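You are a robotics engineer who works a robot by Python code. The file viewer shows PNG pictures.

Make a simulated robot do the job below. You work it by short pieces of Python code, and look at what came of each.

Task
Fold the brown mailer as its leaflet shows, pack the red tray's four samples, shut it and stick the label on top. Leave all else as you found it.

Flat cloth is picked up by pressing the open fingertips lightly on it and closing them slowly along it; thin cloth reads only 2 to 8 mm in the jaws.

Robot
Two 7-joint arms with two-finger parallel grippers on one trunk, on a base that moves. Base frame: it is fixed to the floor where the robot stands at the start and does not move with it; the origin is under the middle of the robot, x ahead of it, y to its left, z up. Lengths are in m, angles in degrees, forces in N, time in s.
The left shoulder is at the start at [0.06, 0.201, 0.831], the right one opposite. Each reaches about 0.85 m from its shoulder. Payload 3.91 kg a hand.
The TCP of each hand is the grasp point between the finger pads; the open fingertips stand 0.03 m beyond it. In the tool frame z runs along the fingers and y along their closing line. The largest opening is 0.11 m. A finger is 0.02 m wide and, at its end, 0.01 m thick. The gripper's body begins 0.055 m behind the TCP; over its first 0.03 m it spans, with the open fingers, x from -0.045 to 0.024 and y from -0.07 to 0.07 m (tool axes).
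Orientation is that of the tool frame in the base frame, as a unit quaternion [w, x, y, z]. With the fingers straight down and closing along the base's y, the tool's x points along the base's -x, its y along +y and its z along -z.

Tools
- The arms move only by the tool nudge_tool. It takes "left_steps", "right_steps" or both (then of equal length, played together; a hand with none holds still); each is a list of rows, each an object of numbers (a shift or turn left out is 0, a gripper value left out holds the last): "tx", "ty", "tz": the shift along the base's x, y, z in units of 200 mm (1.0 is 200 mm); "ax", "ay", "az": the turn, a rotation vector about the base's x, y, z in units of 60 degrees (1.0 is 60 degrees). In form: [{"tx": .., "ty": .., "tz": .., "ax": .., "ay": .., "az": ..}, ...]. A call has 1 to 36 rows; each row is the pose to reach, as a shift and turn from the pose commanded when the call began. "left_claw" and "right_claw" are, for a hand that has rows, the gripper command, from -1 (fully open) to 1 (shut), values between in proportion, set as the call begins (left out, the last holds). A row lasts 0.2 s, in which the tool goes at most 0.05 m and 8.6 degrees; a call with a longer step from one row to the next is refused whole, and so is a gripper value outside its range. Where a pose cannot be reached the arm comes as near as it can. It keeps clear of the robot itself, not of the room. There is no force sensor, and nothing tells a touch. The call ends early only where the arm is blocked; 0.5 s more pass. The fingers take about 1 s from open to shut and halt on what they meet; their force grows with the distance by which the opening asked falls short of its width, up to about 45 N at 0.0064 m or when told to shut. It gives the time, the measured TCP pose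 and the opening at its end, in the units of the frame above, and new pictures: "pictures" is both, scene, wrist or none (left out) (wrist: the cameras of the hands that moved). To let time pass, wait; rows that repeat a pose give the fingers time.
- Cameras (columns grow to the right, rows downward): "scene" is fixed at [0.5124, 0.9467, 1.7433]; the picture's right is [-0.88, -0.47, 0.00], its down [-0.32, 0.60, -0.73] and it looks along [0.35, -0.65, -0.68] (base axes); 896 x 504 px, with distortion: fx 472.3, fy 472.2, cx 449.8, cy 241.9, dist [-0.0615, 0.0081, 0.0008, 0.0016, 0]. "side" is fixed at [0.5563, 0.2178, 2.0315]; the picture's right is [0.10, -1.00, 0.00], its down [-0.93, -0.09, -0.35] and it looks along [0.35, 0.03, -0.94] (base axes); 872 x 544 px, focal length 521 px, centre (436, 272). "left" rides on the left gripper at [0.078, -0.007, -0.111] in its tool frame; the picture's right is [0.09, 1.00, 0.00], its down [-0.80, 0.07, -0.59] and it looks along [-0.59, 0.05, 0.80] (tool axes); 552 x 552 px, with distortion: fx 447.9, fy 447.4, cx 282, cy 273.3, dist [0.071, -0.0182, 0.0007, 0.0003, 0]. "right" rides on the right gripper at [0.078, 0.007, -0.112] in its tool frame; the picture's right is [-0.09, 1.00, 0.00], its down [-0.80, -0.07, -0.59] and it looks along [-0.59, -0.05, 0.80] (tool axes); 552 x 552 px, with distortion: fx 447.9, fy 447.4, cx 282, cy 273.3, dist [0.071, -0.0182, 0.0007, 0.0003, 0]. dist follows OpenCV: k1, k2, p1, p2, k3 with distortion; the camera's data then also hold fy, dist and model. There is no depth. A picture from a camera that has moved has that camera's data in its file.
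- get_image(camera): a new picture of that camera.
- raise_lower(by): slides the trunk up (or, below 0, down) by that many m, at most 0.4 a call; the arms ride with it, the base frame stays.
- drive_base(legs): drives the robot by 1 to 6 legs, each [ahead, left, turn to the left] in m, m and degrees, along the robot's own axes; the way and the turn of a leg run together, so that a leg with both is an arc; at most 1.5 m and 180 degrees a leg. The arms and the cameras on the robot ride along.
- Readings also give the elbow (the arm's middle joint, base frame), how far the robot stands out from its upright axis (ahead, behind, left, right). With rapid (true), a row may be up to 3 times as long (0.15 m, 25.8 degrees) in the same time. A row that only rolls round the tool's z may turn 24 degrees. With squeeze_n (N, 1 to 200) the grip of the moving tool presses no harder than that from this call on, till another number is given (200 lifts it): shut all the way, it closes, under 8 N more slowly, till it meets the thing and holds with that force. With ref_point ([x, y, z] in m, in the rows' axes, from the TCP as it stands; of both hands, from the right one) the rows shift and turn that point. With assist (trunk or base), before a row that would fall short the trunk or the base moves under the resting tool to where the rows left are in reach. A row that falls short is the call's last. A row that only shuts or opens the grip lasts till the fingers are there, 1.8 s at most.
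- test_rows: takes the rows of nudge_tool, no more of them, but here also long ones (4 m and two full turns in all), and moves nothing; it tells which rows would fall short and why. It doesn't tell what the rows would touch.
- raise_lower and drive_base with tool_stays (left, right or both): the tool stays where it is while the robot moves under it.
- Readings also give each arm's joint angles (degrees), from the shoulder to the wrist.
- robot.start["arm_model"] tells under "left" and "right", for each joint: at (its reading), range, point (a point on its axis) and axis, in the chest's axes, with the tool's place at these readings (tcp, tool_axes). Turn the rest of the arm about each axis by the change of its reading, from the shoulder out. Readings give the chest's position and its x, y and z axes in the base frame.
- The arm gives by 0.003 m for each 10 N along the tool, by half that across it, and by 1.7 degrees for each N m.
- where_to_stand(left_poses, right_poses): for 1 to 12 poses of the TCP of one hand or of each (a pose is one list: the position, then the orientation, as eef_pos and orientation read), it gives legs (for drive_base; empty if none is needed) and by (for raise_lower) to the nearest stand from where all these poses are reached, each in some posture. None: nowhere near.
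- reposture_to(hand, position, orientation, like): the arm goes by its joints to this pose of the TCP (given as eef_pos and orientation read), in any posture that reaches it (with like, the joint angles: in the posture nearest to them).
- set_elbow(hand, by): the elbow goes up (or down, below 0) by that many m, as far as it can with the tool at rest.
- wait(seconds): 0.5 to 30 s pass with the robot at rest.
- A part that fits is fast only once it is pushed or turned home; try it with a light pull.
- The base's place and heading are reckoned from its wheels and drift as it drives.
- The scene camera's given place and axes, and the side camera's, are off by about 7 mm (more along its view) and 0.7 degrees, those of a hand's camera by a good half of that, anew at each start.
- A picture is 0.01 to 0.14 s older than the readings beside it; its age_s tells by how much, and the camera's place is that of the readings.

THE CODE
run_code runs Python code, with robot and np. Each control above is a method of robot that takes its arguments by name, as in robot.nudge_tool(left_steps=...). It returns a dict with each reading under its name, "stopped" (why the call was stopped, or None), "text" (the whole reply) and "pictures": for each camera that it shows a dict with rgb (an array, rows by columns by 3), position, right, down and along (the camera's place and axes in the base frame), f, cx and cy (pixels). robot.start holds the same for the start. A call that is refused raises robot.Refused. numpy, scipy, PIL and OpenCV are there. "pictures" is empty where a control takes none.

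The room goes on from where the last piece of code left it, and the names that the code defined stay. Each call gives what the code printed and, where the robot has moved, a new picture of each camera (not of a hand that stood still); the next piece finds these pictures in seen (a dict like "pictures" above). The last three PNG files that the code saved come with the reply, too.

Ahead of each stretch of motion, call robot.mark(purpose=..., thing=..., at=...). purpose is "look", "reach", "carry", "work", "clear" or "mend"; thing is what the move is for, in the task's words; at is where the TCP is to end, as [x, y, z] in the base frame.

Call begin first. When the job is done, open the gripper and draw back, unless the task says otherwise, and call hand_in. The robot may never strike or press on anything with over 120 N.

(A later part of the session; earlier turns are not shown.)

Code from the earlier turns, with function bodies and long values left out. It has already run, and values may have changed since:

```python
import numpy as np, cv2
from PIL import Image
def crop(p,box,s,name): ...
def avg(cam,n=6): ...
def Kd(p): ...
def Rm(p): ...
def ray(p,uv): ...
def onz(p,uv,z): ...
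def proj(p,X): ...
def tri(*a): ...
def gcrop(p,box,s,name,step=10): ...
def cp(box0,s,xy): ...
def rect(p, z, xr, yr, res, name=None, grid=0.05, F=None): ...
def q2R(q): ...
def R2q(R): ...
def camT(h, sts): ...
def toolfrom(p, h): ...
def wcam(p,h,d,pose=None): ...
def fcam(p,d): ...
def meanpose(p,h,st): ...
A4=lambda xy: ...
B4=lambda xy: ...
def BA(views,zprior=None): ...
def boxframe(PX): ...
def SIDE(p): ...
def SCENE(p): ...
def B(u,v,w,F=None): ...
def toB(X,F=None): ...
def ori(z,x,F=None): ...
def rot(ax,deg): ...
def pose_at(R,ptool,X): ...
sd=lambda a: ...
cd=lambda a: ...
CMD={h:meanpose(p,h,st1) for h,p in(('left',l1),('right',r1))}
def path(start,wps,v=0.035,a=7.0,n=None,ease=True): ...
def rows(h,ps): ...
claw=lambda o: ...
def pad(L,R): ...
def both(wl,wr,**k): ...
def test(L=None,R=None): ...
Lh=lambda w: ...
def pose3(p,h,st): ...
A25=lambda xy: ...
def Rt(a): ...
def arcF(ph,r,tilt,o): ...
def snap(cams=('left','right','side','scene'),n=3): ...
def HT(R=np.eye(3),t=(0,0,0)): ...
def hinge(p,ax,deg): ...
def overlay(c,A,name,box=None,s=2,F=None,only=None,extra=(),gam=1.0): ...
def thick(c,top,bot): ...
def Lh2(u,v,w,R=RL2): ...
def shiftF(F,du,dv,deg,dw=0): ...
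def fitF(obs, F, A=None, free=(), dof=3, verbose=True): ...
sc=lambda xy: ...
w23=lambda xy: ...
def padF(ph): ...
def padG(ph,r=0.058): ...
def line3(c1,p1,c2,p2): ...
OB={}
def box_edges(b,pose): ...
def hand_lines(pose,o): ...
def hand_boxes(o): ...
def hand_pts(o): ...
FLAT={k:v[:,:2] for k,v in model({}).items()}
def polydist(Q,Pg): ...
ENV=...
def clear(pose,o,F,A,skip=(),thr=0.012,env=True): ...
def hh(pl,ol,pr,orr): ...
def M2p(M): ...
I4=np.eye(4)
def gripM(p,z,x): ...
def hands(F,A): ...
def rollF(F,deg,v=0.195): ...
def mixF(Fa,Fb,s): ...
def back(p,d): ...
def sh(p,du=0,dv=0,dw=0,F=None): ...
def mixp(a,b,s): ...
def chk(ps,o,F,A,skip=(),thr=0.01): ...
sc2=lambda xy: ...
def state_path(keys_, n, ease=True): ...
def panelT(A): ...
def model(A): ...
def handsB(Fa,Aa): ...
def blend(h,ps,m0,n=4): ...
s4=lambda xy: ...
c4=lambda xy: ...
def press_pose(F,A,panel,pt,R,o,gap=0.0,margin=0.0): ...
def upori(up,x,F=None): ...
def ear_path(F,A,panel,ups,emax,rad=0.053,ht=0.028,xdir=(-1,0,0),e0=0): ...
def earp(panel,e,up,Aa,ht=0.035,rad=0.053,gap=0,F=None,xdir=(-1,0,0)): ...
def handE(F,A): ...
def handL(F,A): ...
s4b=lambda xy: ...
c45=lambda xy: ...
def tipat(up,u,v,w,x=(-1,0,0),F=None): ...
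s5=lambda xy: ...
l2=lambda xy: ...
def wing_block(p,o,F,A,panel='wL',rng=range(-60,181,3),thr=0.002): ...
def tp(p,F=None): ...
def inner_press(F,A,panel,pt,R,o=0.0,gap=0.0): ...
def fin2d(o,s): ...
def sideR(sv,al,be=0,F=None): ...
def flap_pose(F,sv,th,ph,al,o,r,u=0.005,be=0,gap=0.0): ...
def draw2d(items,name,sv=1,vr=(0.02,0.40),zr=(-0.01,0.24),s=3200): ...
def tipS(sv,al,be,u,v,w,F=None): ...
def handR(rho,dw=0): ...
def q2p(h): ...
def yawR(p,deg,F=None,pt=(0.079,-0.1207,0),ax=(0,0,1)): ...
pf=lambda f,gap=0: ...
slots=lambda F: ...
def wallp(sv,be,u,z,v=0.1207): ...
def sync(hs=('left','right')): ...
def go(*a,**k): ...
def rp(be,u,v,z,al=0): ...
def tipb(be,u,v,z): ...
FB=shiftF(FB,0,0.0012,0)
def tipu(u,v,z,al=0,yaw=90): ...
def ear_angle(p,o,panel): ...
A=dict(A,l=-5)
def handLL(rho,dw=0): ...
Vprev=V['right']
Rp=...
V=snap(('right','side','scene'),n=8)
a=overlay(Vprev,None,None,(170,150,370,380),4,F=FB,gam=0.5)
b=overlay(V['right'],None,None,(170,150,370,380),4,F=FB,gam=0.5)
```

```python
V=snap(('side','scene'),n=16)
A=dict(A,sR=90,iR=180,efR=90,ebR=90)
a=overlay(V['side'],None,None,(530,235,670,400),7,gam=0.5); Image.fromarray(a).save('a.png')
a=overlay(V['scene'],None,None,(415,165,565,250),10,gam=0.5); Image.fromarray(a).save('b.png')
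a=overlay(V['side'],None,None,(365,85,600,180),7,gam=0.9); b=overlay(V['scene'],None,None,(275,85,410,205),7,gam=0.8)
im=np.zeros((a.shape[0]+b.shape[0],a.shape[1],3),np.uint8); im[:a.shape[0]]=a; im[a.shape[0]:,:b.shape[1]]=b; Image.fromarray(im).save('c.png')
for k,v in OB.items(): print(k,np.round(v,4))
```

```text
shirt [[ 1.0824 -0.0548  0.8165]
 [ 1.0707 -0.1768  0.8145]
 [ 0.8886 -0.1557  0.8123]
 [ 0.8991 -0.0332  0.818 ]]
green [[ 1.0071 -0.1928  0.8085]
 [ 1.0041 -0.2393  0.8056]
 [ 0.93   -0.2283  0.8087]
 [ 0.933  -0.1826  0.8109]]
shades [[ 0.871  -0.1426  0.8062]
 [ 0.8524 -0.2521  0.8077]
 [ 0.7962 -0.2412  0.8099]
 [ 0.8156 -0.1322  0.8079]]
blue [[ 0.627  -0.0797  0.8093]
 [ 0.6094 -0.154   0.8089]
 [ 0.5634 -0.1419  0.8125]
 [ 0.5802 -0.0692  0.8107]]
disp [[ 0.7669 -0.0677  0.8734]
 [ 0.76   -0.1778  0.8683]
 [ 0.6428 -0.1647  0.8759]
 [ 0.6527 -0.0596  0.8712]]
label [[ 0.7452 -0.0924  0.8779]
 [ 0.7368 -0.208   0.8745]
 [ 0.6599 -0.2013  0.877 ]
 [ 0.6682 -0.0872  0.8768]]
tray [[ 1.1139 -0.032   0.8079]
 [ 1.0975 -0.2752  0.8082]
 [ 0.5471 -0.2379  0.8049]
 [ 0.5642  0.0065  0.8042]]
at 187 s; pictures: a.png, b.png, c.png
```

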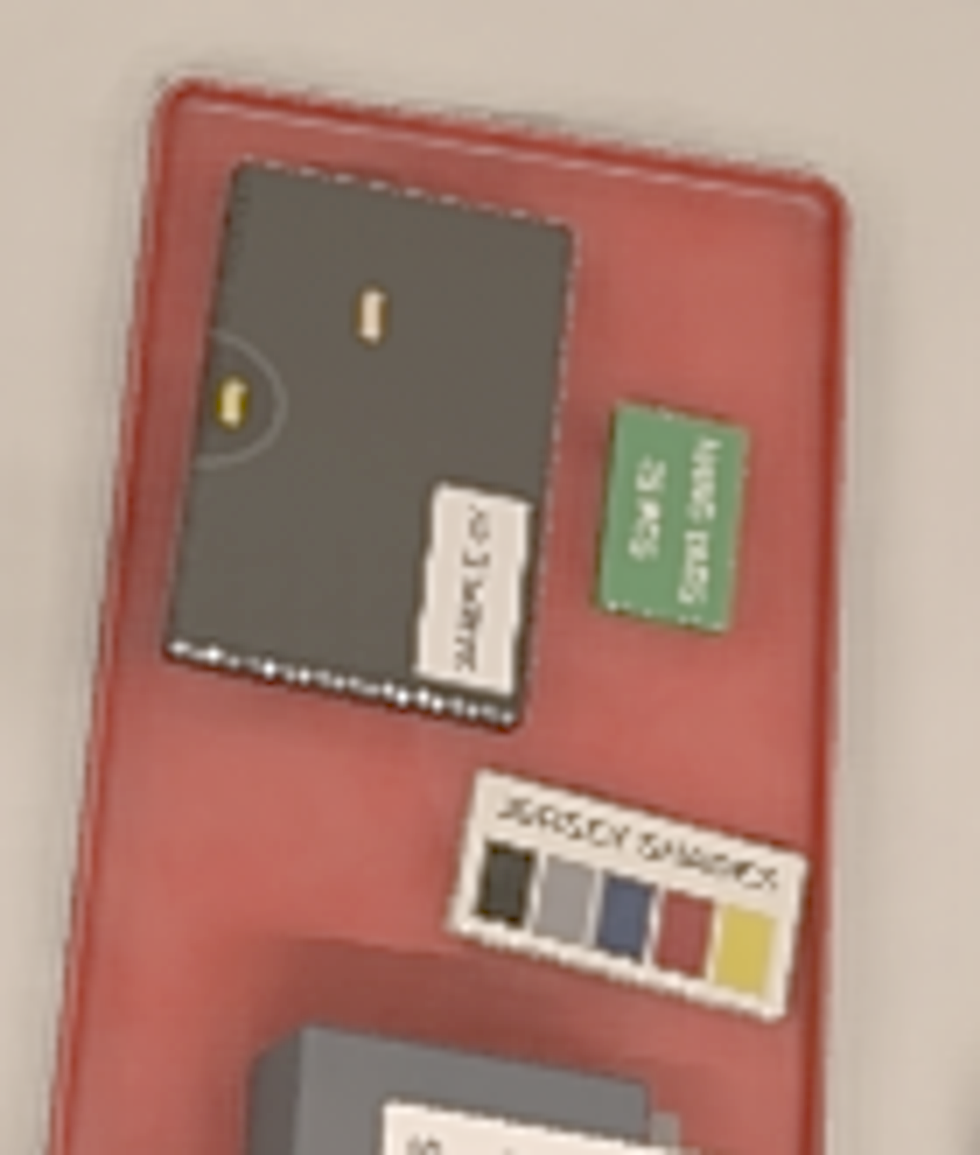

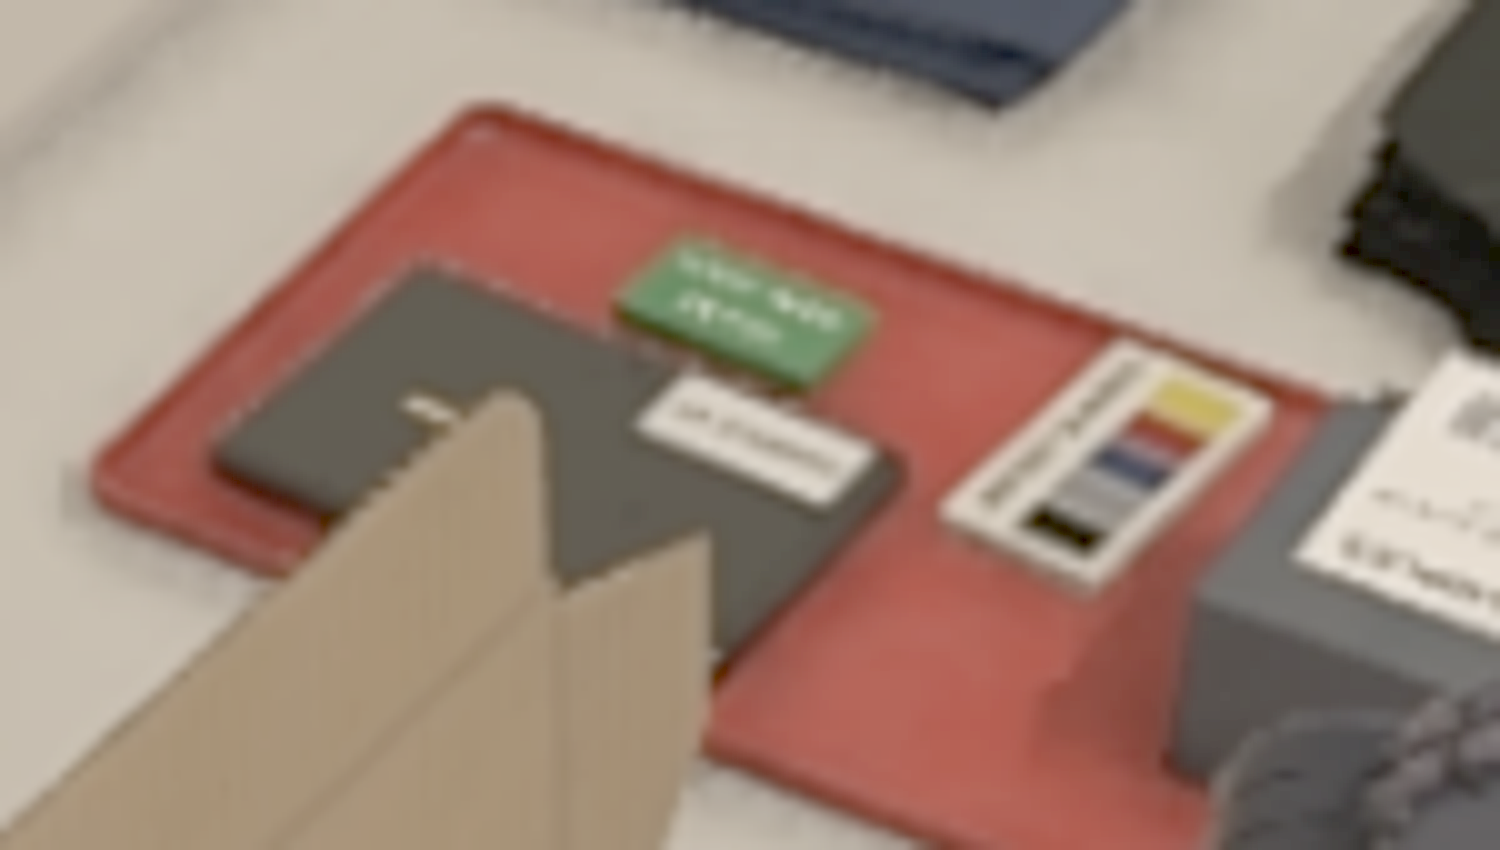

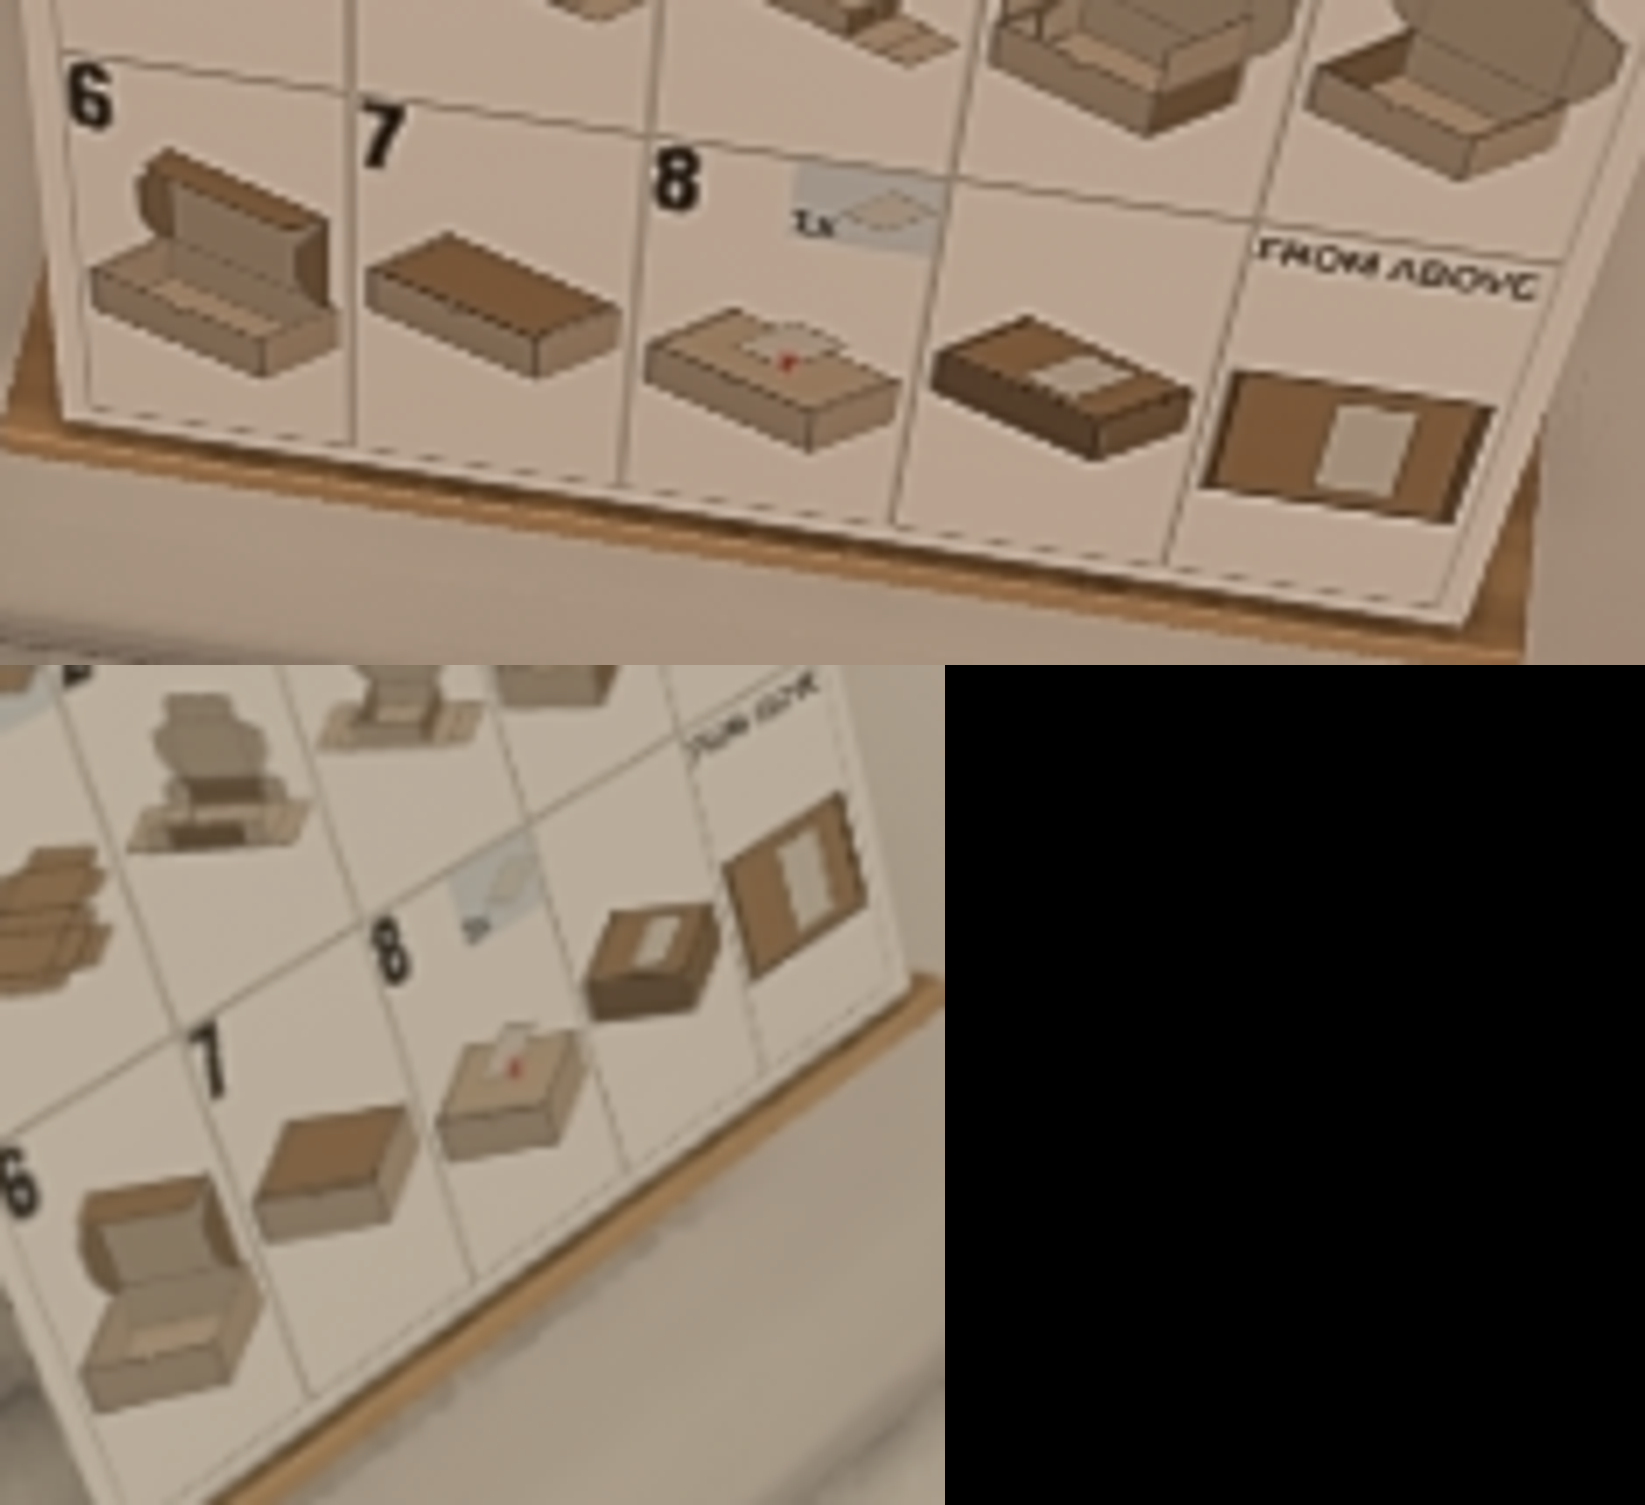

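```python
def item(k):
    P=np.array(OB[k]); c=P.mean(0); ex=(P[0]+P[1]-P[2]-P[3])[:2]/2; ey=(P[0]+P[3]-P[1]-P[2])[:2]/2
    yaw=np.degrees((np.arctan2(ex[1],ex[0])*np.linalg.norm(ex)+np.arctan2(-ey[0],ey[1])*np.linalg.norm(ey))/(np.linalg.norm(ex)+np.linalg.norm(ey)))
    return c,yaw,np.linalg.norm(ex),np.linalg.norm(ey)
for k in('blue','shades','green','shirt','label','disp','tray'): print(k,[np.round(x,4) for x in item(k)])
def down(x,y,z,yaw=0,be=0,al=0):
    # fingertip centre at (x,y,z), base frame; yaw 0: camera toward -x, closing along y; be: lean to the camera side; al: lean to tool +y side
    R=rot((0,0,1),yaw+1e-9)@upori((-np.tan(np.radians(be)),np.tan(np.radians(al)),1),(-1,0,0),I4)
    return pose_at(R,(0,0,0.03),(x,y,z))
yawB=np.degrees(np.arctan2(FB[1,0],FB[0,0])); print(yawB,FB[:3,3])
def tip(p): return p[1]+p[0][:,2]*0.03
c,yw,_,_=item('blue'); pb=down(c[0],c[1],0.808,yw,20)
c,yw,_,_=item('shades'); ps=down(c[0],c[1],0.804,yw+90,0)
c,yw,_,_=item('green'); pg=down(c[0],c[1],0.808,yw,22)
up_=wallp(-1,28,-0.01,0.10,0.125)
test(R=[up_,sh(pb,dw=0.1),pb,sh(pb,dw=0.12),down(*B(0.043,-0.045,0.12),yawB,20),down(*B(0.043,-0.045,0.006),yawB,20)])
test(R=[up_,sh(ps,dw=0.1),ps,sh(ps,dw=0.12),down(*B(-0.02,-0.035,0.12),yawB+90,0),down(*B(-0.02,-0.035,0.006),yawB+90,0)])
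test(R=[up_,sh(pg,dw=0.1),pg,sh(pg,dw=0.12),down(*B(0.015,0.06,0.12),yawB,22),down(*B(0.015,0.06,0.006),yawB,22)])
test(R=[up_,down(1.06,-0.035,0.9,0,33),down(1.06,-0.035,0.815,0,33)])
```

```text
blue [array([ 0.595 , -0.1112,  0.8103]), np.float64(-13.3949), np.float64(0.0478), np.float64(0.0755)]
shades [array([ 0.8338, -0.192 ,  0.8079]), np.float64(-10.1793), np.float64(0.0568), np.float64(0.1109)]
green [array([ 0.9686, -0.2108,  0.8085]), np.float64(-6.4555), np.float64(0.0748), np.float64(0.0462)]
shirt [array([ 0.9852, -0.1051,  0.8153]), np.float64(-6.0755), np.float64(0.1839), np.float64(0.1228)]
label [array([ 0.7025, -0.1472,  0.8765]), np.float64(-4.2569), np.float64(0.0772), np.float64(0.1152)]
disp [array([ 0.7056, -0.1175,  0.8722]), np.float64(-4.8601), np.float64(0.1162), np.float64(0.1079)]
tray [array([ 0.8307, -0.1346,  0.8063]), np.float64(-3.9378), np.float64(0.5514), np.float64(0.2444)]
-7.629396909067734 [0.7801 0.3006 0.801 ]
6 rows: every row is in reach
6 rows: every row is in reach
6 rows: right hand would fall short: row 5, 6 (row 5: the arm would meet the other arm; short by 0.008 m and 0.0 degrees; the last pose is in reach with the trunk moved by -0.15 m; with assist the robot looks for a place from which the rows are in reach)
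3 rows: every row is in reach
at 187 s; pictures: scene, side
```

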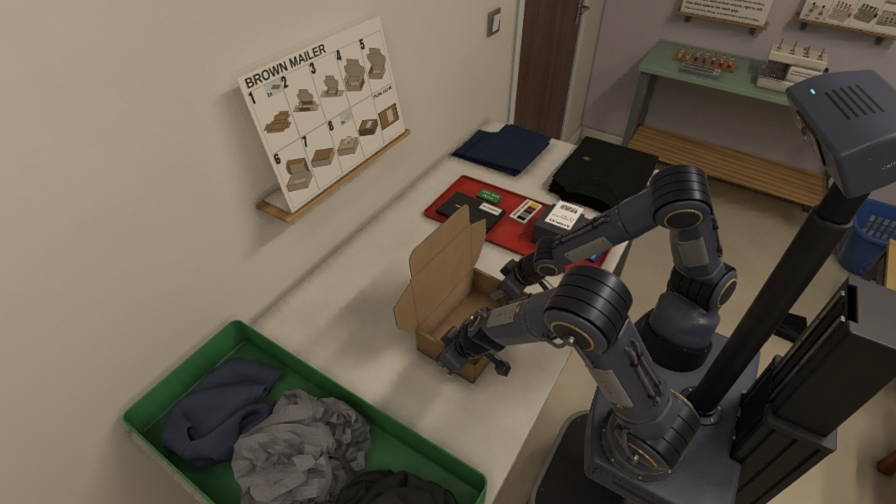

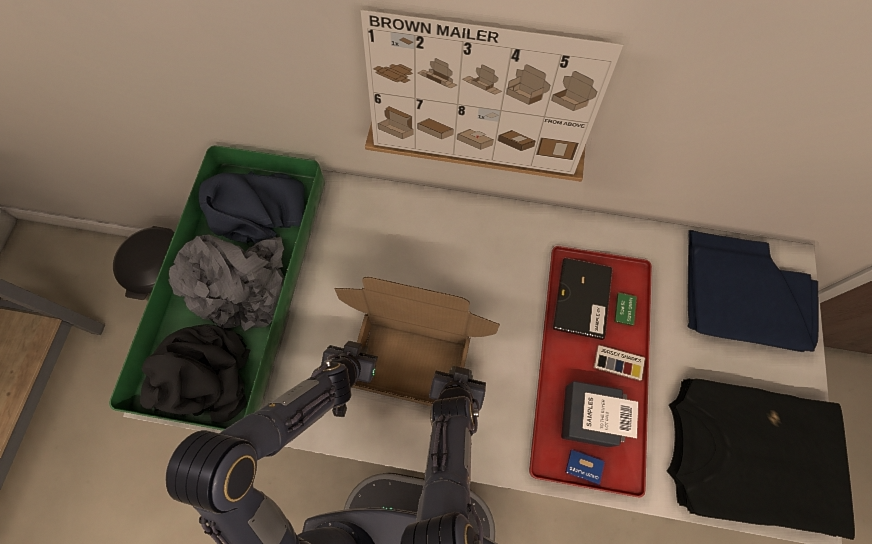

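```python
c,yw,_,_=item('shades')
wl=[wallp(1,30,0.0,0.035,0.1205),wallp(1,30,-0.018,0.075,0.122),wallp(1,28,-0.04,0.11,0.15),wallp(1,25,-0.055,0.13,0.20)]
wr=[wallp(-1,28,0.002,0.06,0.1212),wallp(-1,22,-0.004,0.10,0.128),down(0.79,0.03,0.945,30,10),down(0.82,-0.12,0.935,62,3),down(c[0],c[1],0.875,yw+90,0)]
Rp=path(CMD['right'],wr,v=0.035,a=8); Lp=path(CMD['left'],wl,v=0.022,a=6)
Lp=[handLL(-0.7),handLL(0),handLL(0,0.0005)]+Lp; test(Lp,Rp)
chk(Rp,0.024,FB,A,skip=('sR','iR','efR','ebR'),thr=0.012); print('open'); chk(Rp,0.08,FB,A,skip=('sR','iR','efR','ebR'),thr=0.012)
robot.mark(purpose='reach',thing='jersey shades card (sample)',at=Rp[-1][1].tolist())
r=go(Lp,Rp,lo=0.03,ro=0.08)
V=snap(n=6)
def outl(k,dz=0): P=np.array(OB[k]); P=P.copy(); P[:,2]=P[:,2].mean()+dz; return np.r_[P,P[:1]]
overlay(V['right'],None,'c.png',None,2.2,gam=0.8,extra=[outl(k) for k in('shades','shirt','disp','green')])
overlay(V['side'],A,'a.png',(300,260,560,440),5,F=FB,gam=0.7)
overlay(V['left'],A,'b.png',None,2,F=FB,gam=0.7)
```

```text
17 rows: every row is in reach
open
left B [-0.0685  0.2001  0.1585] err mm [-0.8  0.1  1.3] deg [ 0. -0.  0.] open 0.0299 q [8.9, 2.9, 5.0, 116.6, -26.2, 36.2, 5.9]
right B [ 0.1177 -0.481   0.107 ] err mm [-0.9  0.1  3. ] deg [ 0.4 -0.1 -0.1] open 0.0803 q [2.8, 45.9, -29.9, 55.0, 3.1, 75.0, -107.4]
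t 191.8 chest [0.286, 0.2619, 0.9793]
at 192 s; pictures: scene, right, left, side, c.png, a.png, b.png
```

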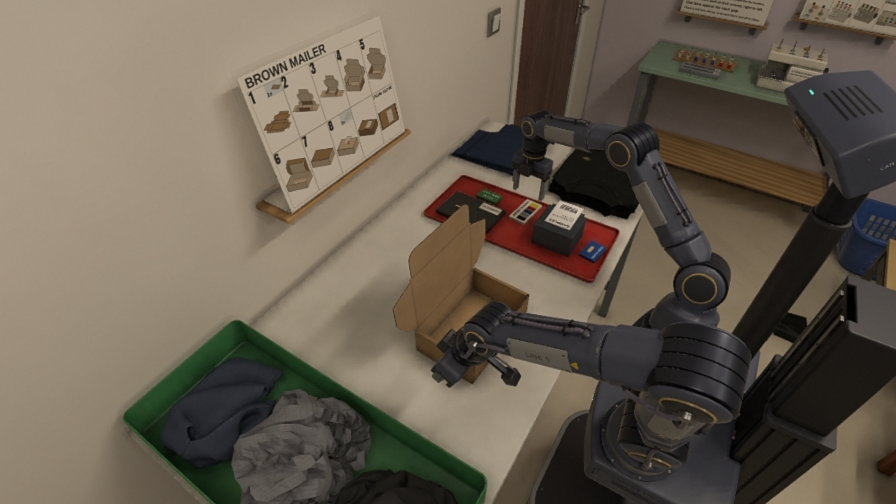

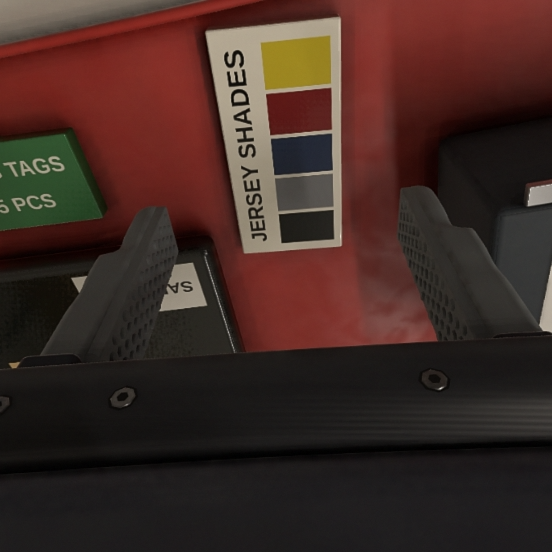

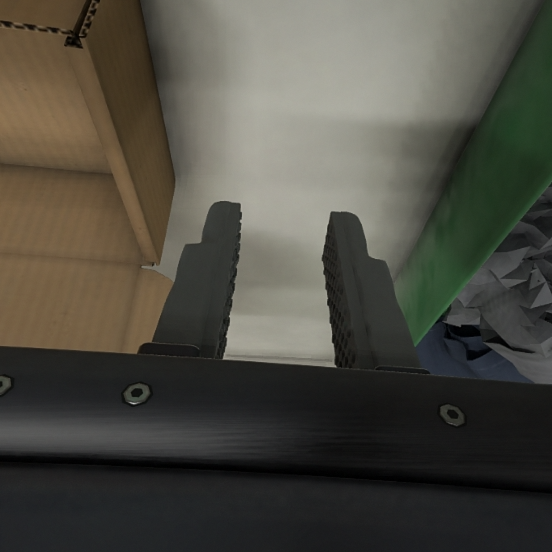

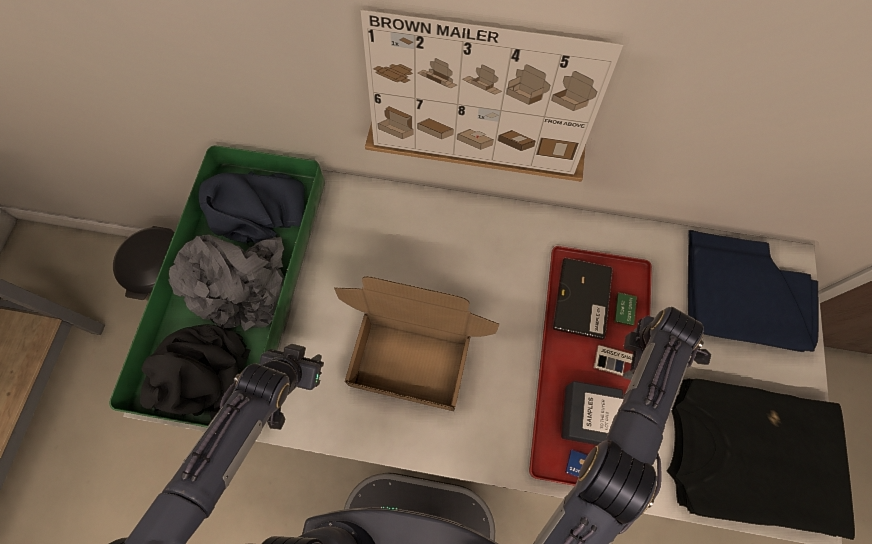

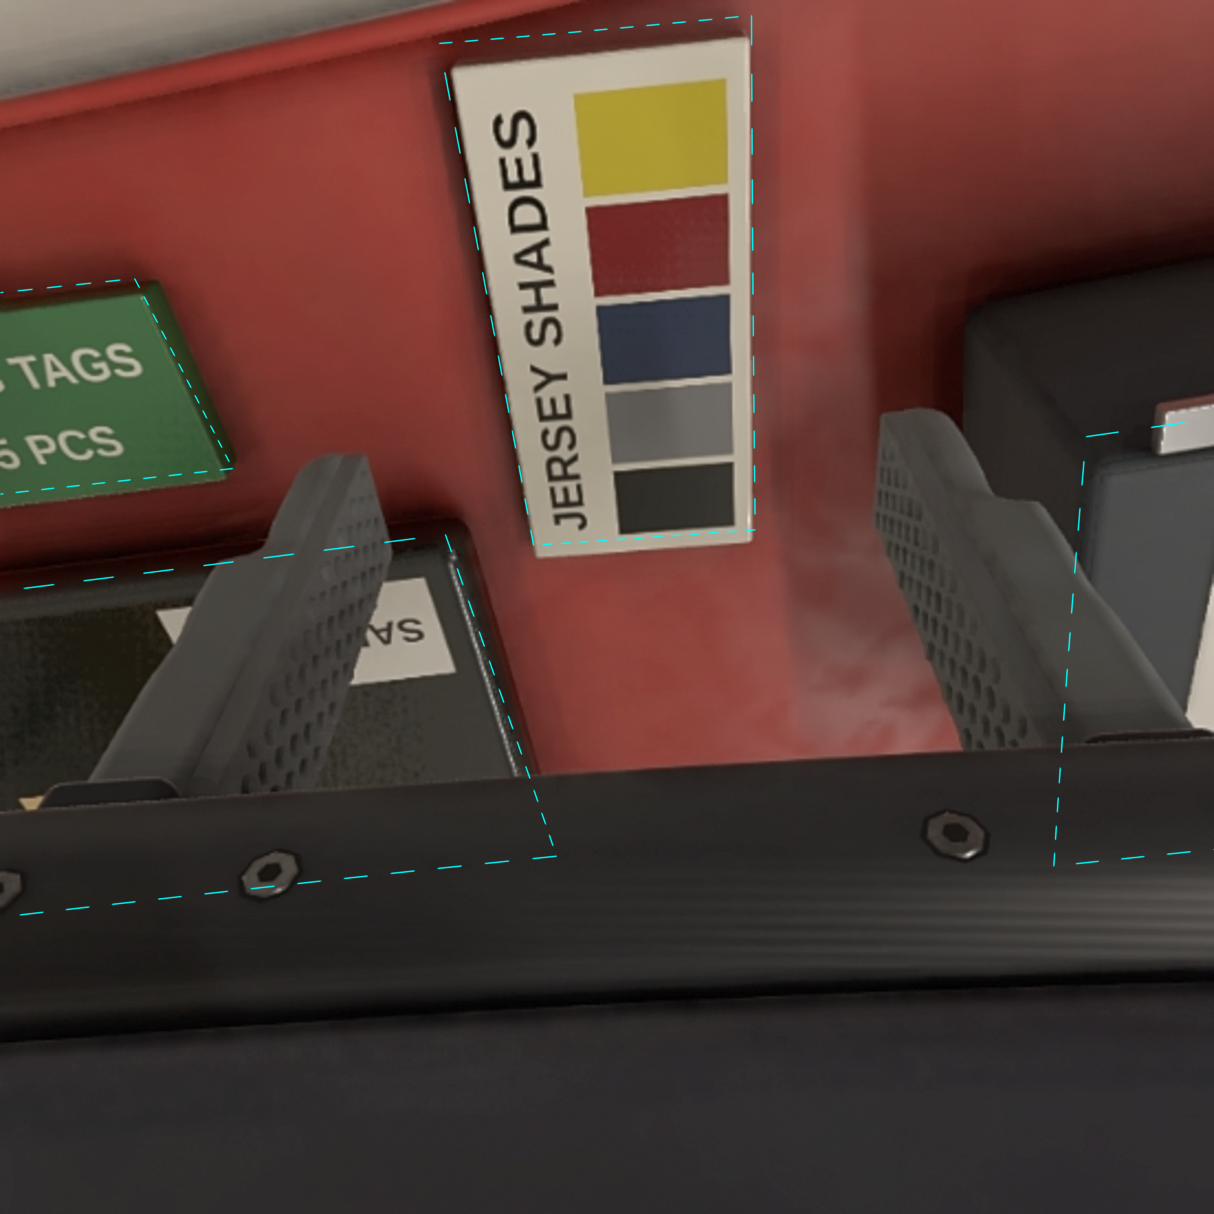

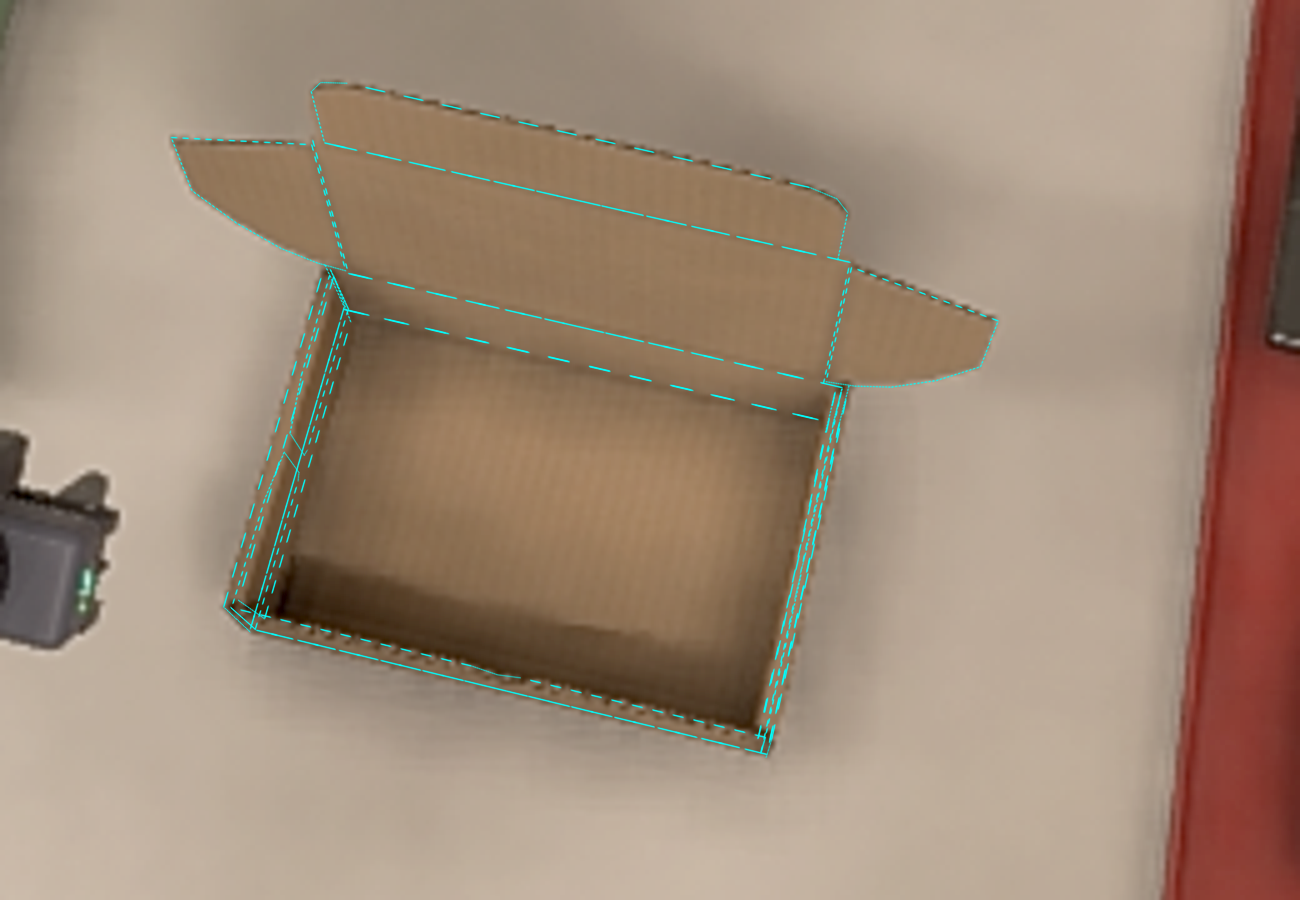

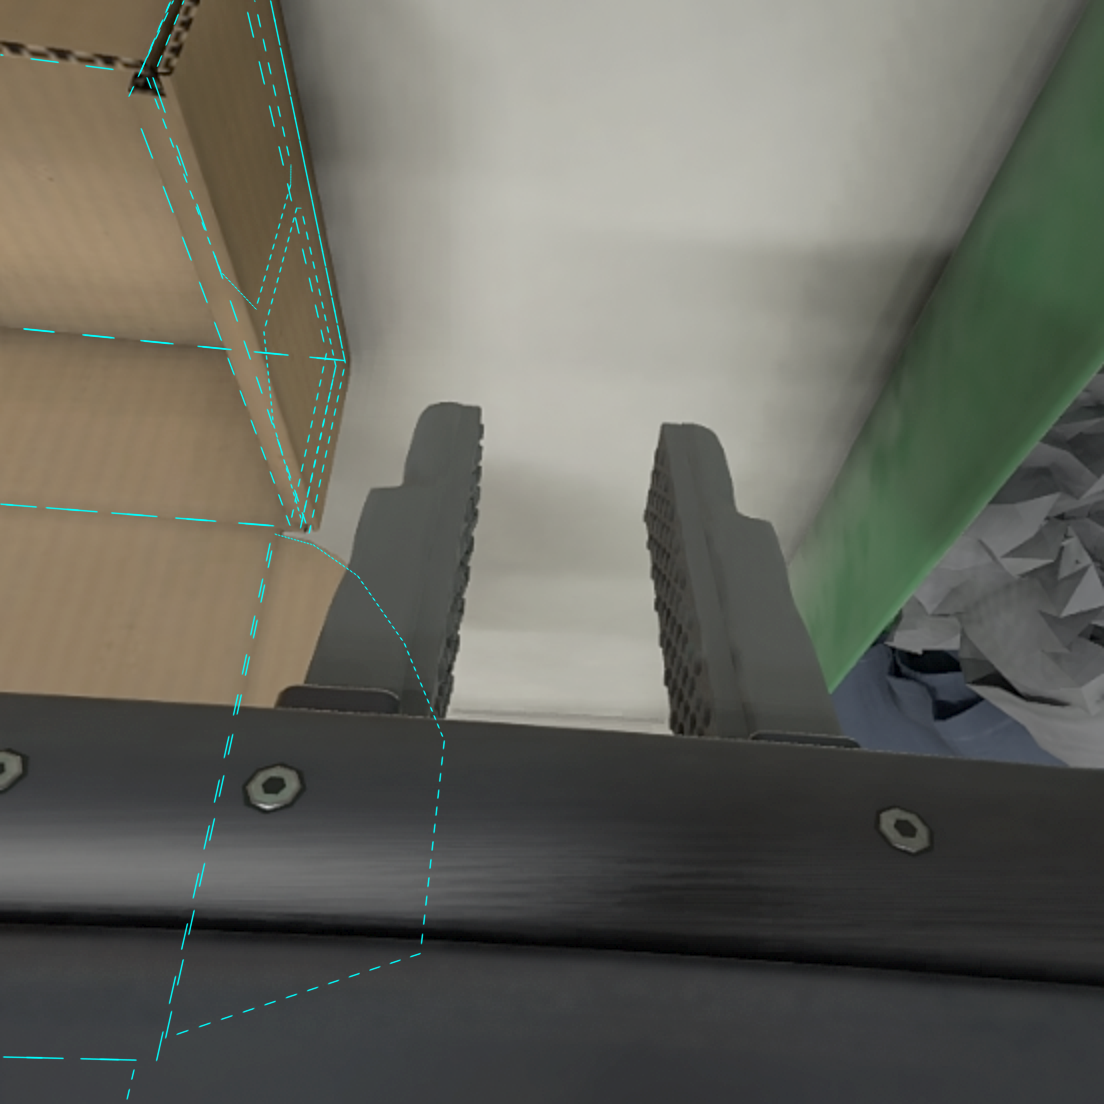

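```python
import inspect
print(FLAT.keys()); print(ENV)
V=snap(('right','side','scene'),3)
overlay(V['right'],None,'a.png',s=1.6,extra=[outl(k) for k in OB])
overlay(V['side'],A,'b.png',box=(220,170,780,480),s=2.6,extra=[outl(k) for k in OB])
overlay(V['scene'],A,'c.png',box=(280,80,680,480),s=2.6,extra=[outl(k) for k in OB])
```

```text
dict_keys(['base', 'f', 'b', 'l', 't', 'efL', 'ebL', 'sL', 'iL', 'wL', 'efR', 'ebR', 'sR', 'iR', 'wR'])
{'table': ((-0.199, 0.6), (-1, 0.7), (-0.05, -0.002)), 'bin': ((-0.18, 0.52), (0.328, 0.66), (-0.01, 0.088)), 'tray': ((-0.197, 0.365), (-0.535, -0.288), (-0.01, 0.009)), 'disp': ((-0.088, 0.035), (-0.5, -0.352), (0, 0.079)), 'shirt': ((0.155, 0.345), (-0.44, -0.308), (0, 0.017)), 'blue': ((-0.17, -0.11), (-0.455, -0.365), (0, 0.013)), 'pile': ((-0.17, 0.2), (-1, -0.58), (0, 0.045))}
at 192 s; pictures: a.png, b.png, c.png
```

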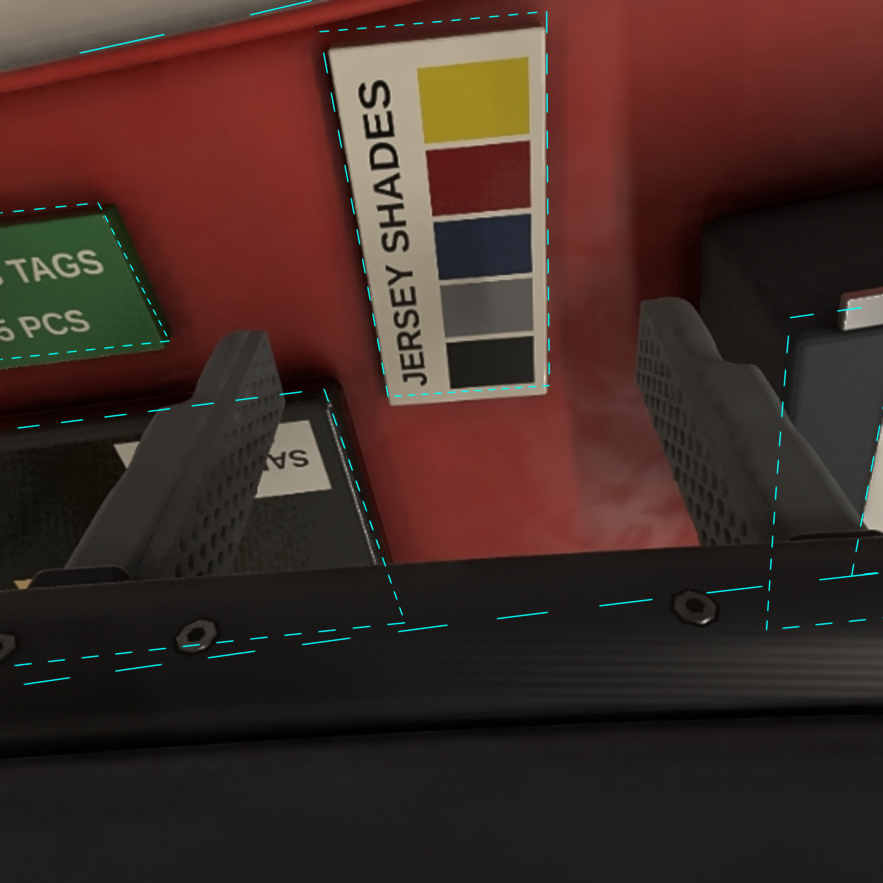

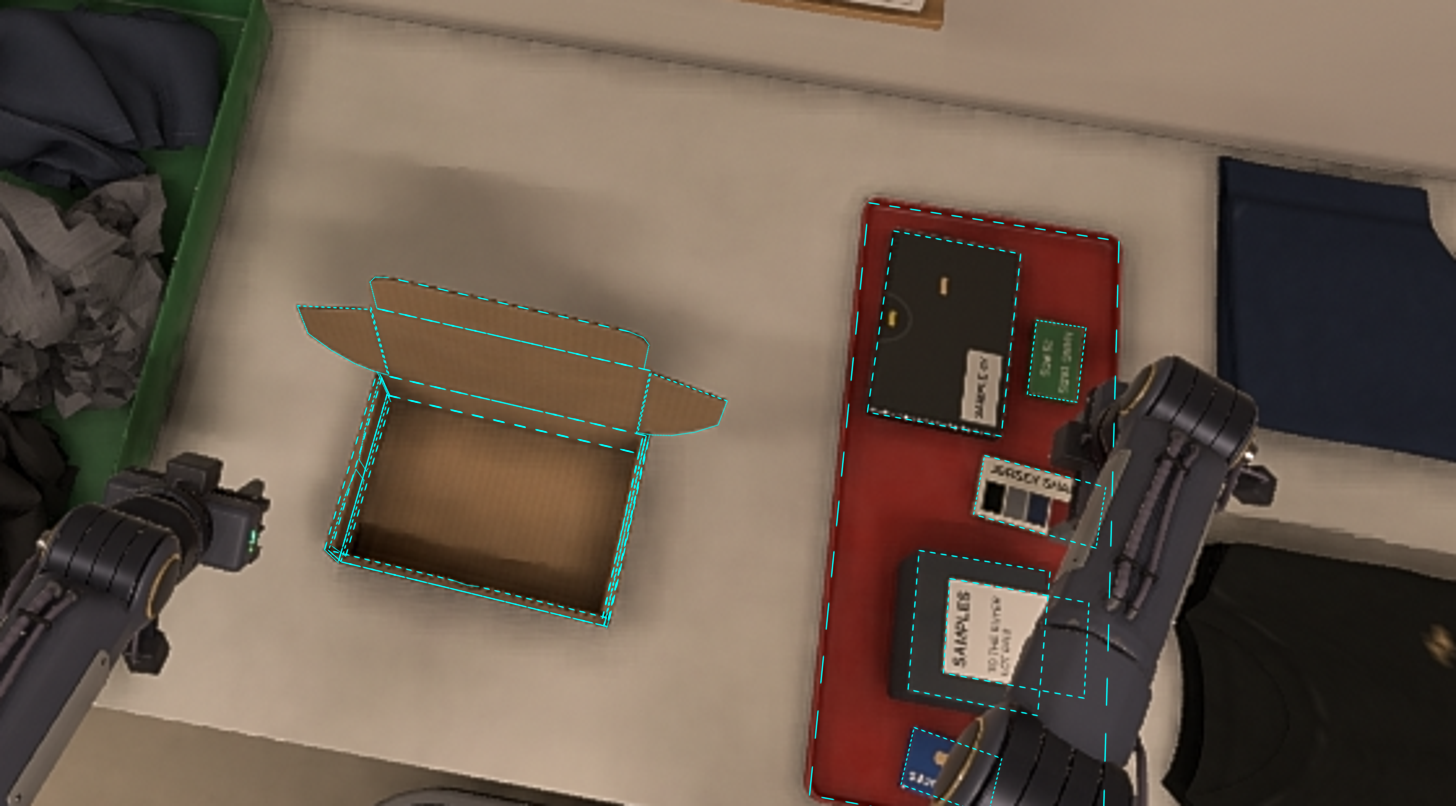

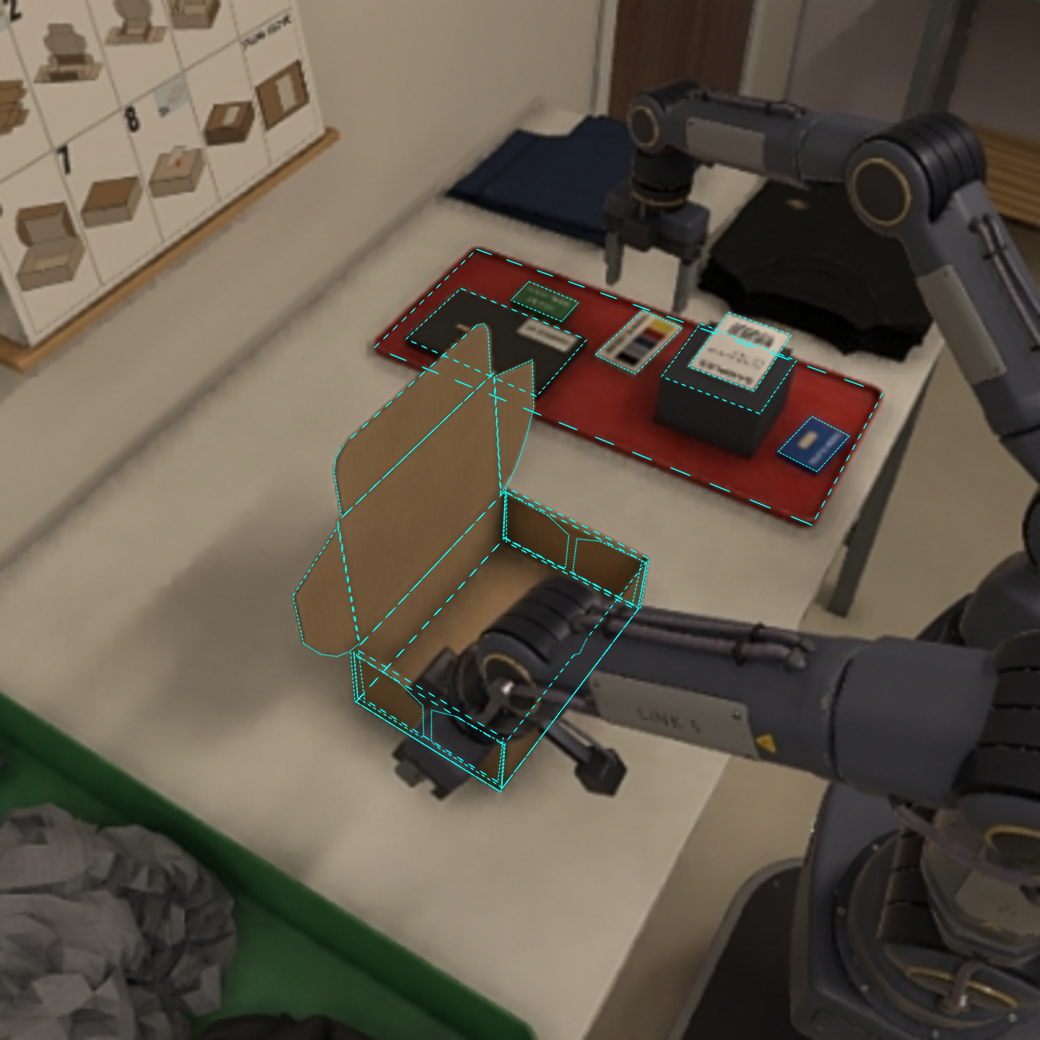

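```python
c=V['right']
px=np.array([(329,48),(546,27),(547,394),(390,405)])/1.6
for z in (0.804,0.806,0.808):
    P=np.array([onz(c,p,z) for p in px]); print(z,P.mean(0).round(4),[round(float(np.linalg.norm(P[i]-P[(i+1)%4])),4) for i in range(4)])
P=np.array([onz(c,p,0.806) for p in px]); cc=P.mean(0)
d=(P[3]+P[2]-P[0]-P[1]); print('yaw',np.degrees(np.arctan2(-d[0],d[1])))
print(item('shades'))
g=down(cc[0],cc[1],0.802,80.0)
R=path(CMD['right'],[g],v=0.025)
test(R=R)
robot.mark(purpose='reach',thing='JERSEY SHADES sample card',at=[float(x) for x in g[1]])
go(R=R)
V=snap(('right',),2); overlay(V['right'],None,'a.png',s=1.6)
```

```text
0.804 [ 0.8344 -0.1865  0.804 ] [0.0566, 0.1132, 0.0564, 0.1132]
0.806 [ 0.8342 -0.1873  0.806 ] [0.056, 0.1121, 0.0559, 0.1122]
0.808 [ 0.834 -0.188  0.808] [0.0555, 0.1111, 0.0554, 0.1111]
yaw -10.376227759169607
(array([ 0.8338, -0.192 ,  0.8079]), np.float64(-10.179295712665782), np.float64(0.056792095807275185), np.float64(0.11085874110584155))
5 rows: every row is in reach
left B [-0.0686  0.2     0.1586] err mm [-0.9 -0.   1.4] deg [ 0. -0.  0.] open 0.0299 q [8.9, 2.8, 5.0, 116.6, -26.2, 36.2, 5.9]
right B [ 0.1167 -0.4773  0.0336] err mm [-1.7 -1.   2.6] deg [ 0.4 -0.1 -0.3] open 0.0803 q [5.2, 50.5, -28.1, 60.4, 3.5, 64.8, -107.5]
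t 193.2 chest [0.2859, 0.2618, 0.9794]
at 193 s; pictures: scene, right, side, a.png
```

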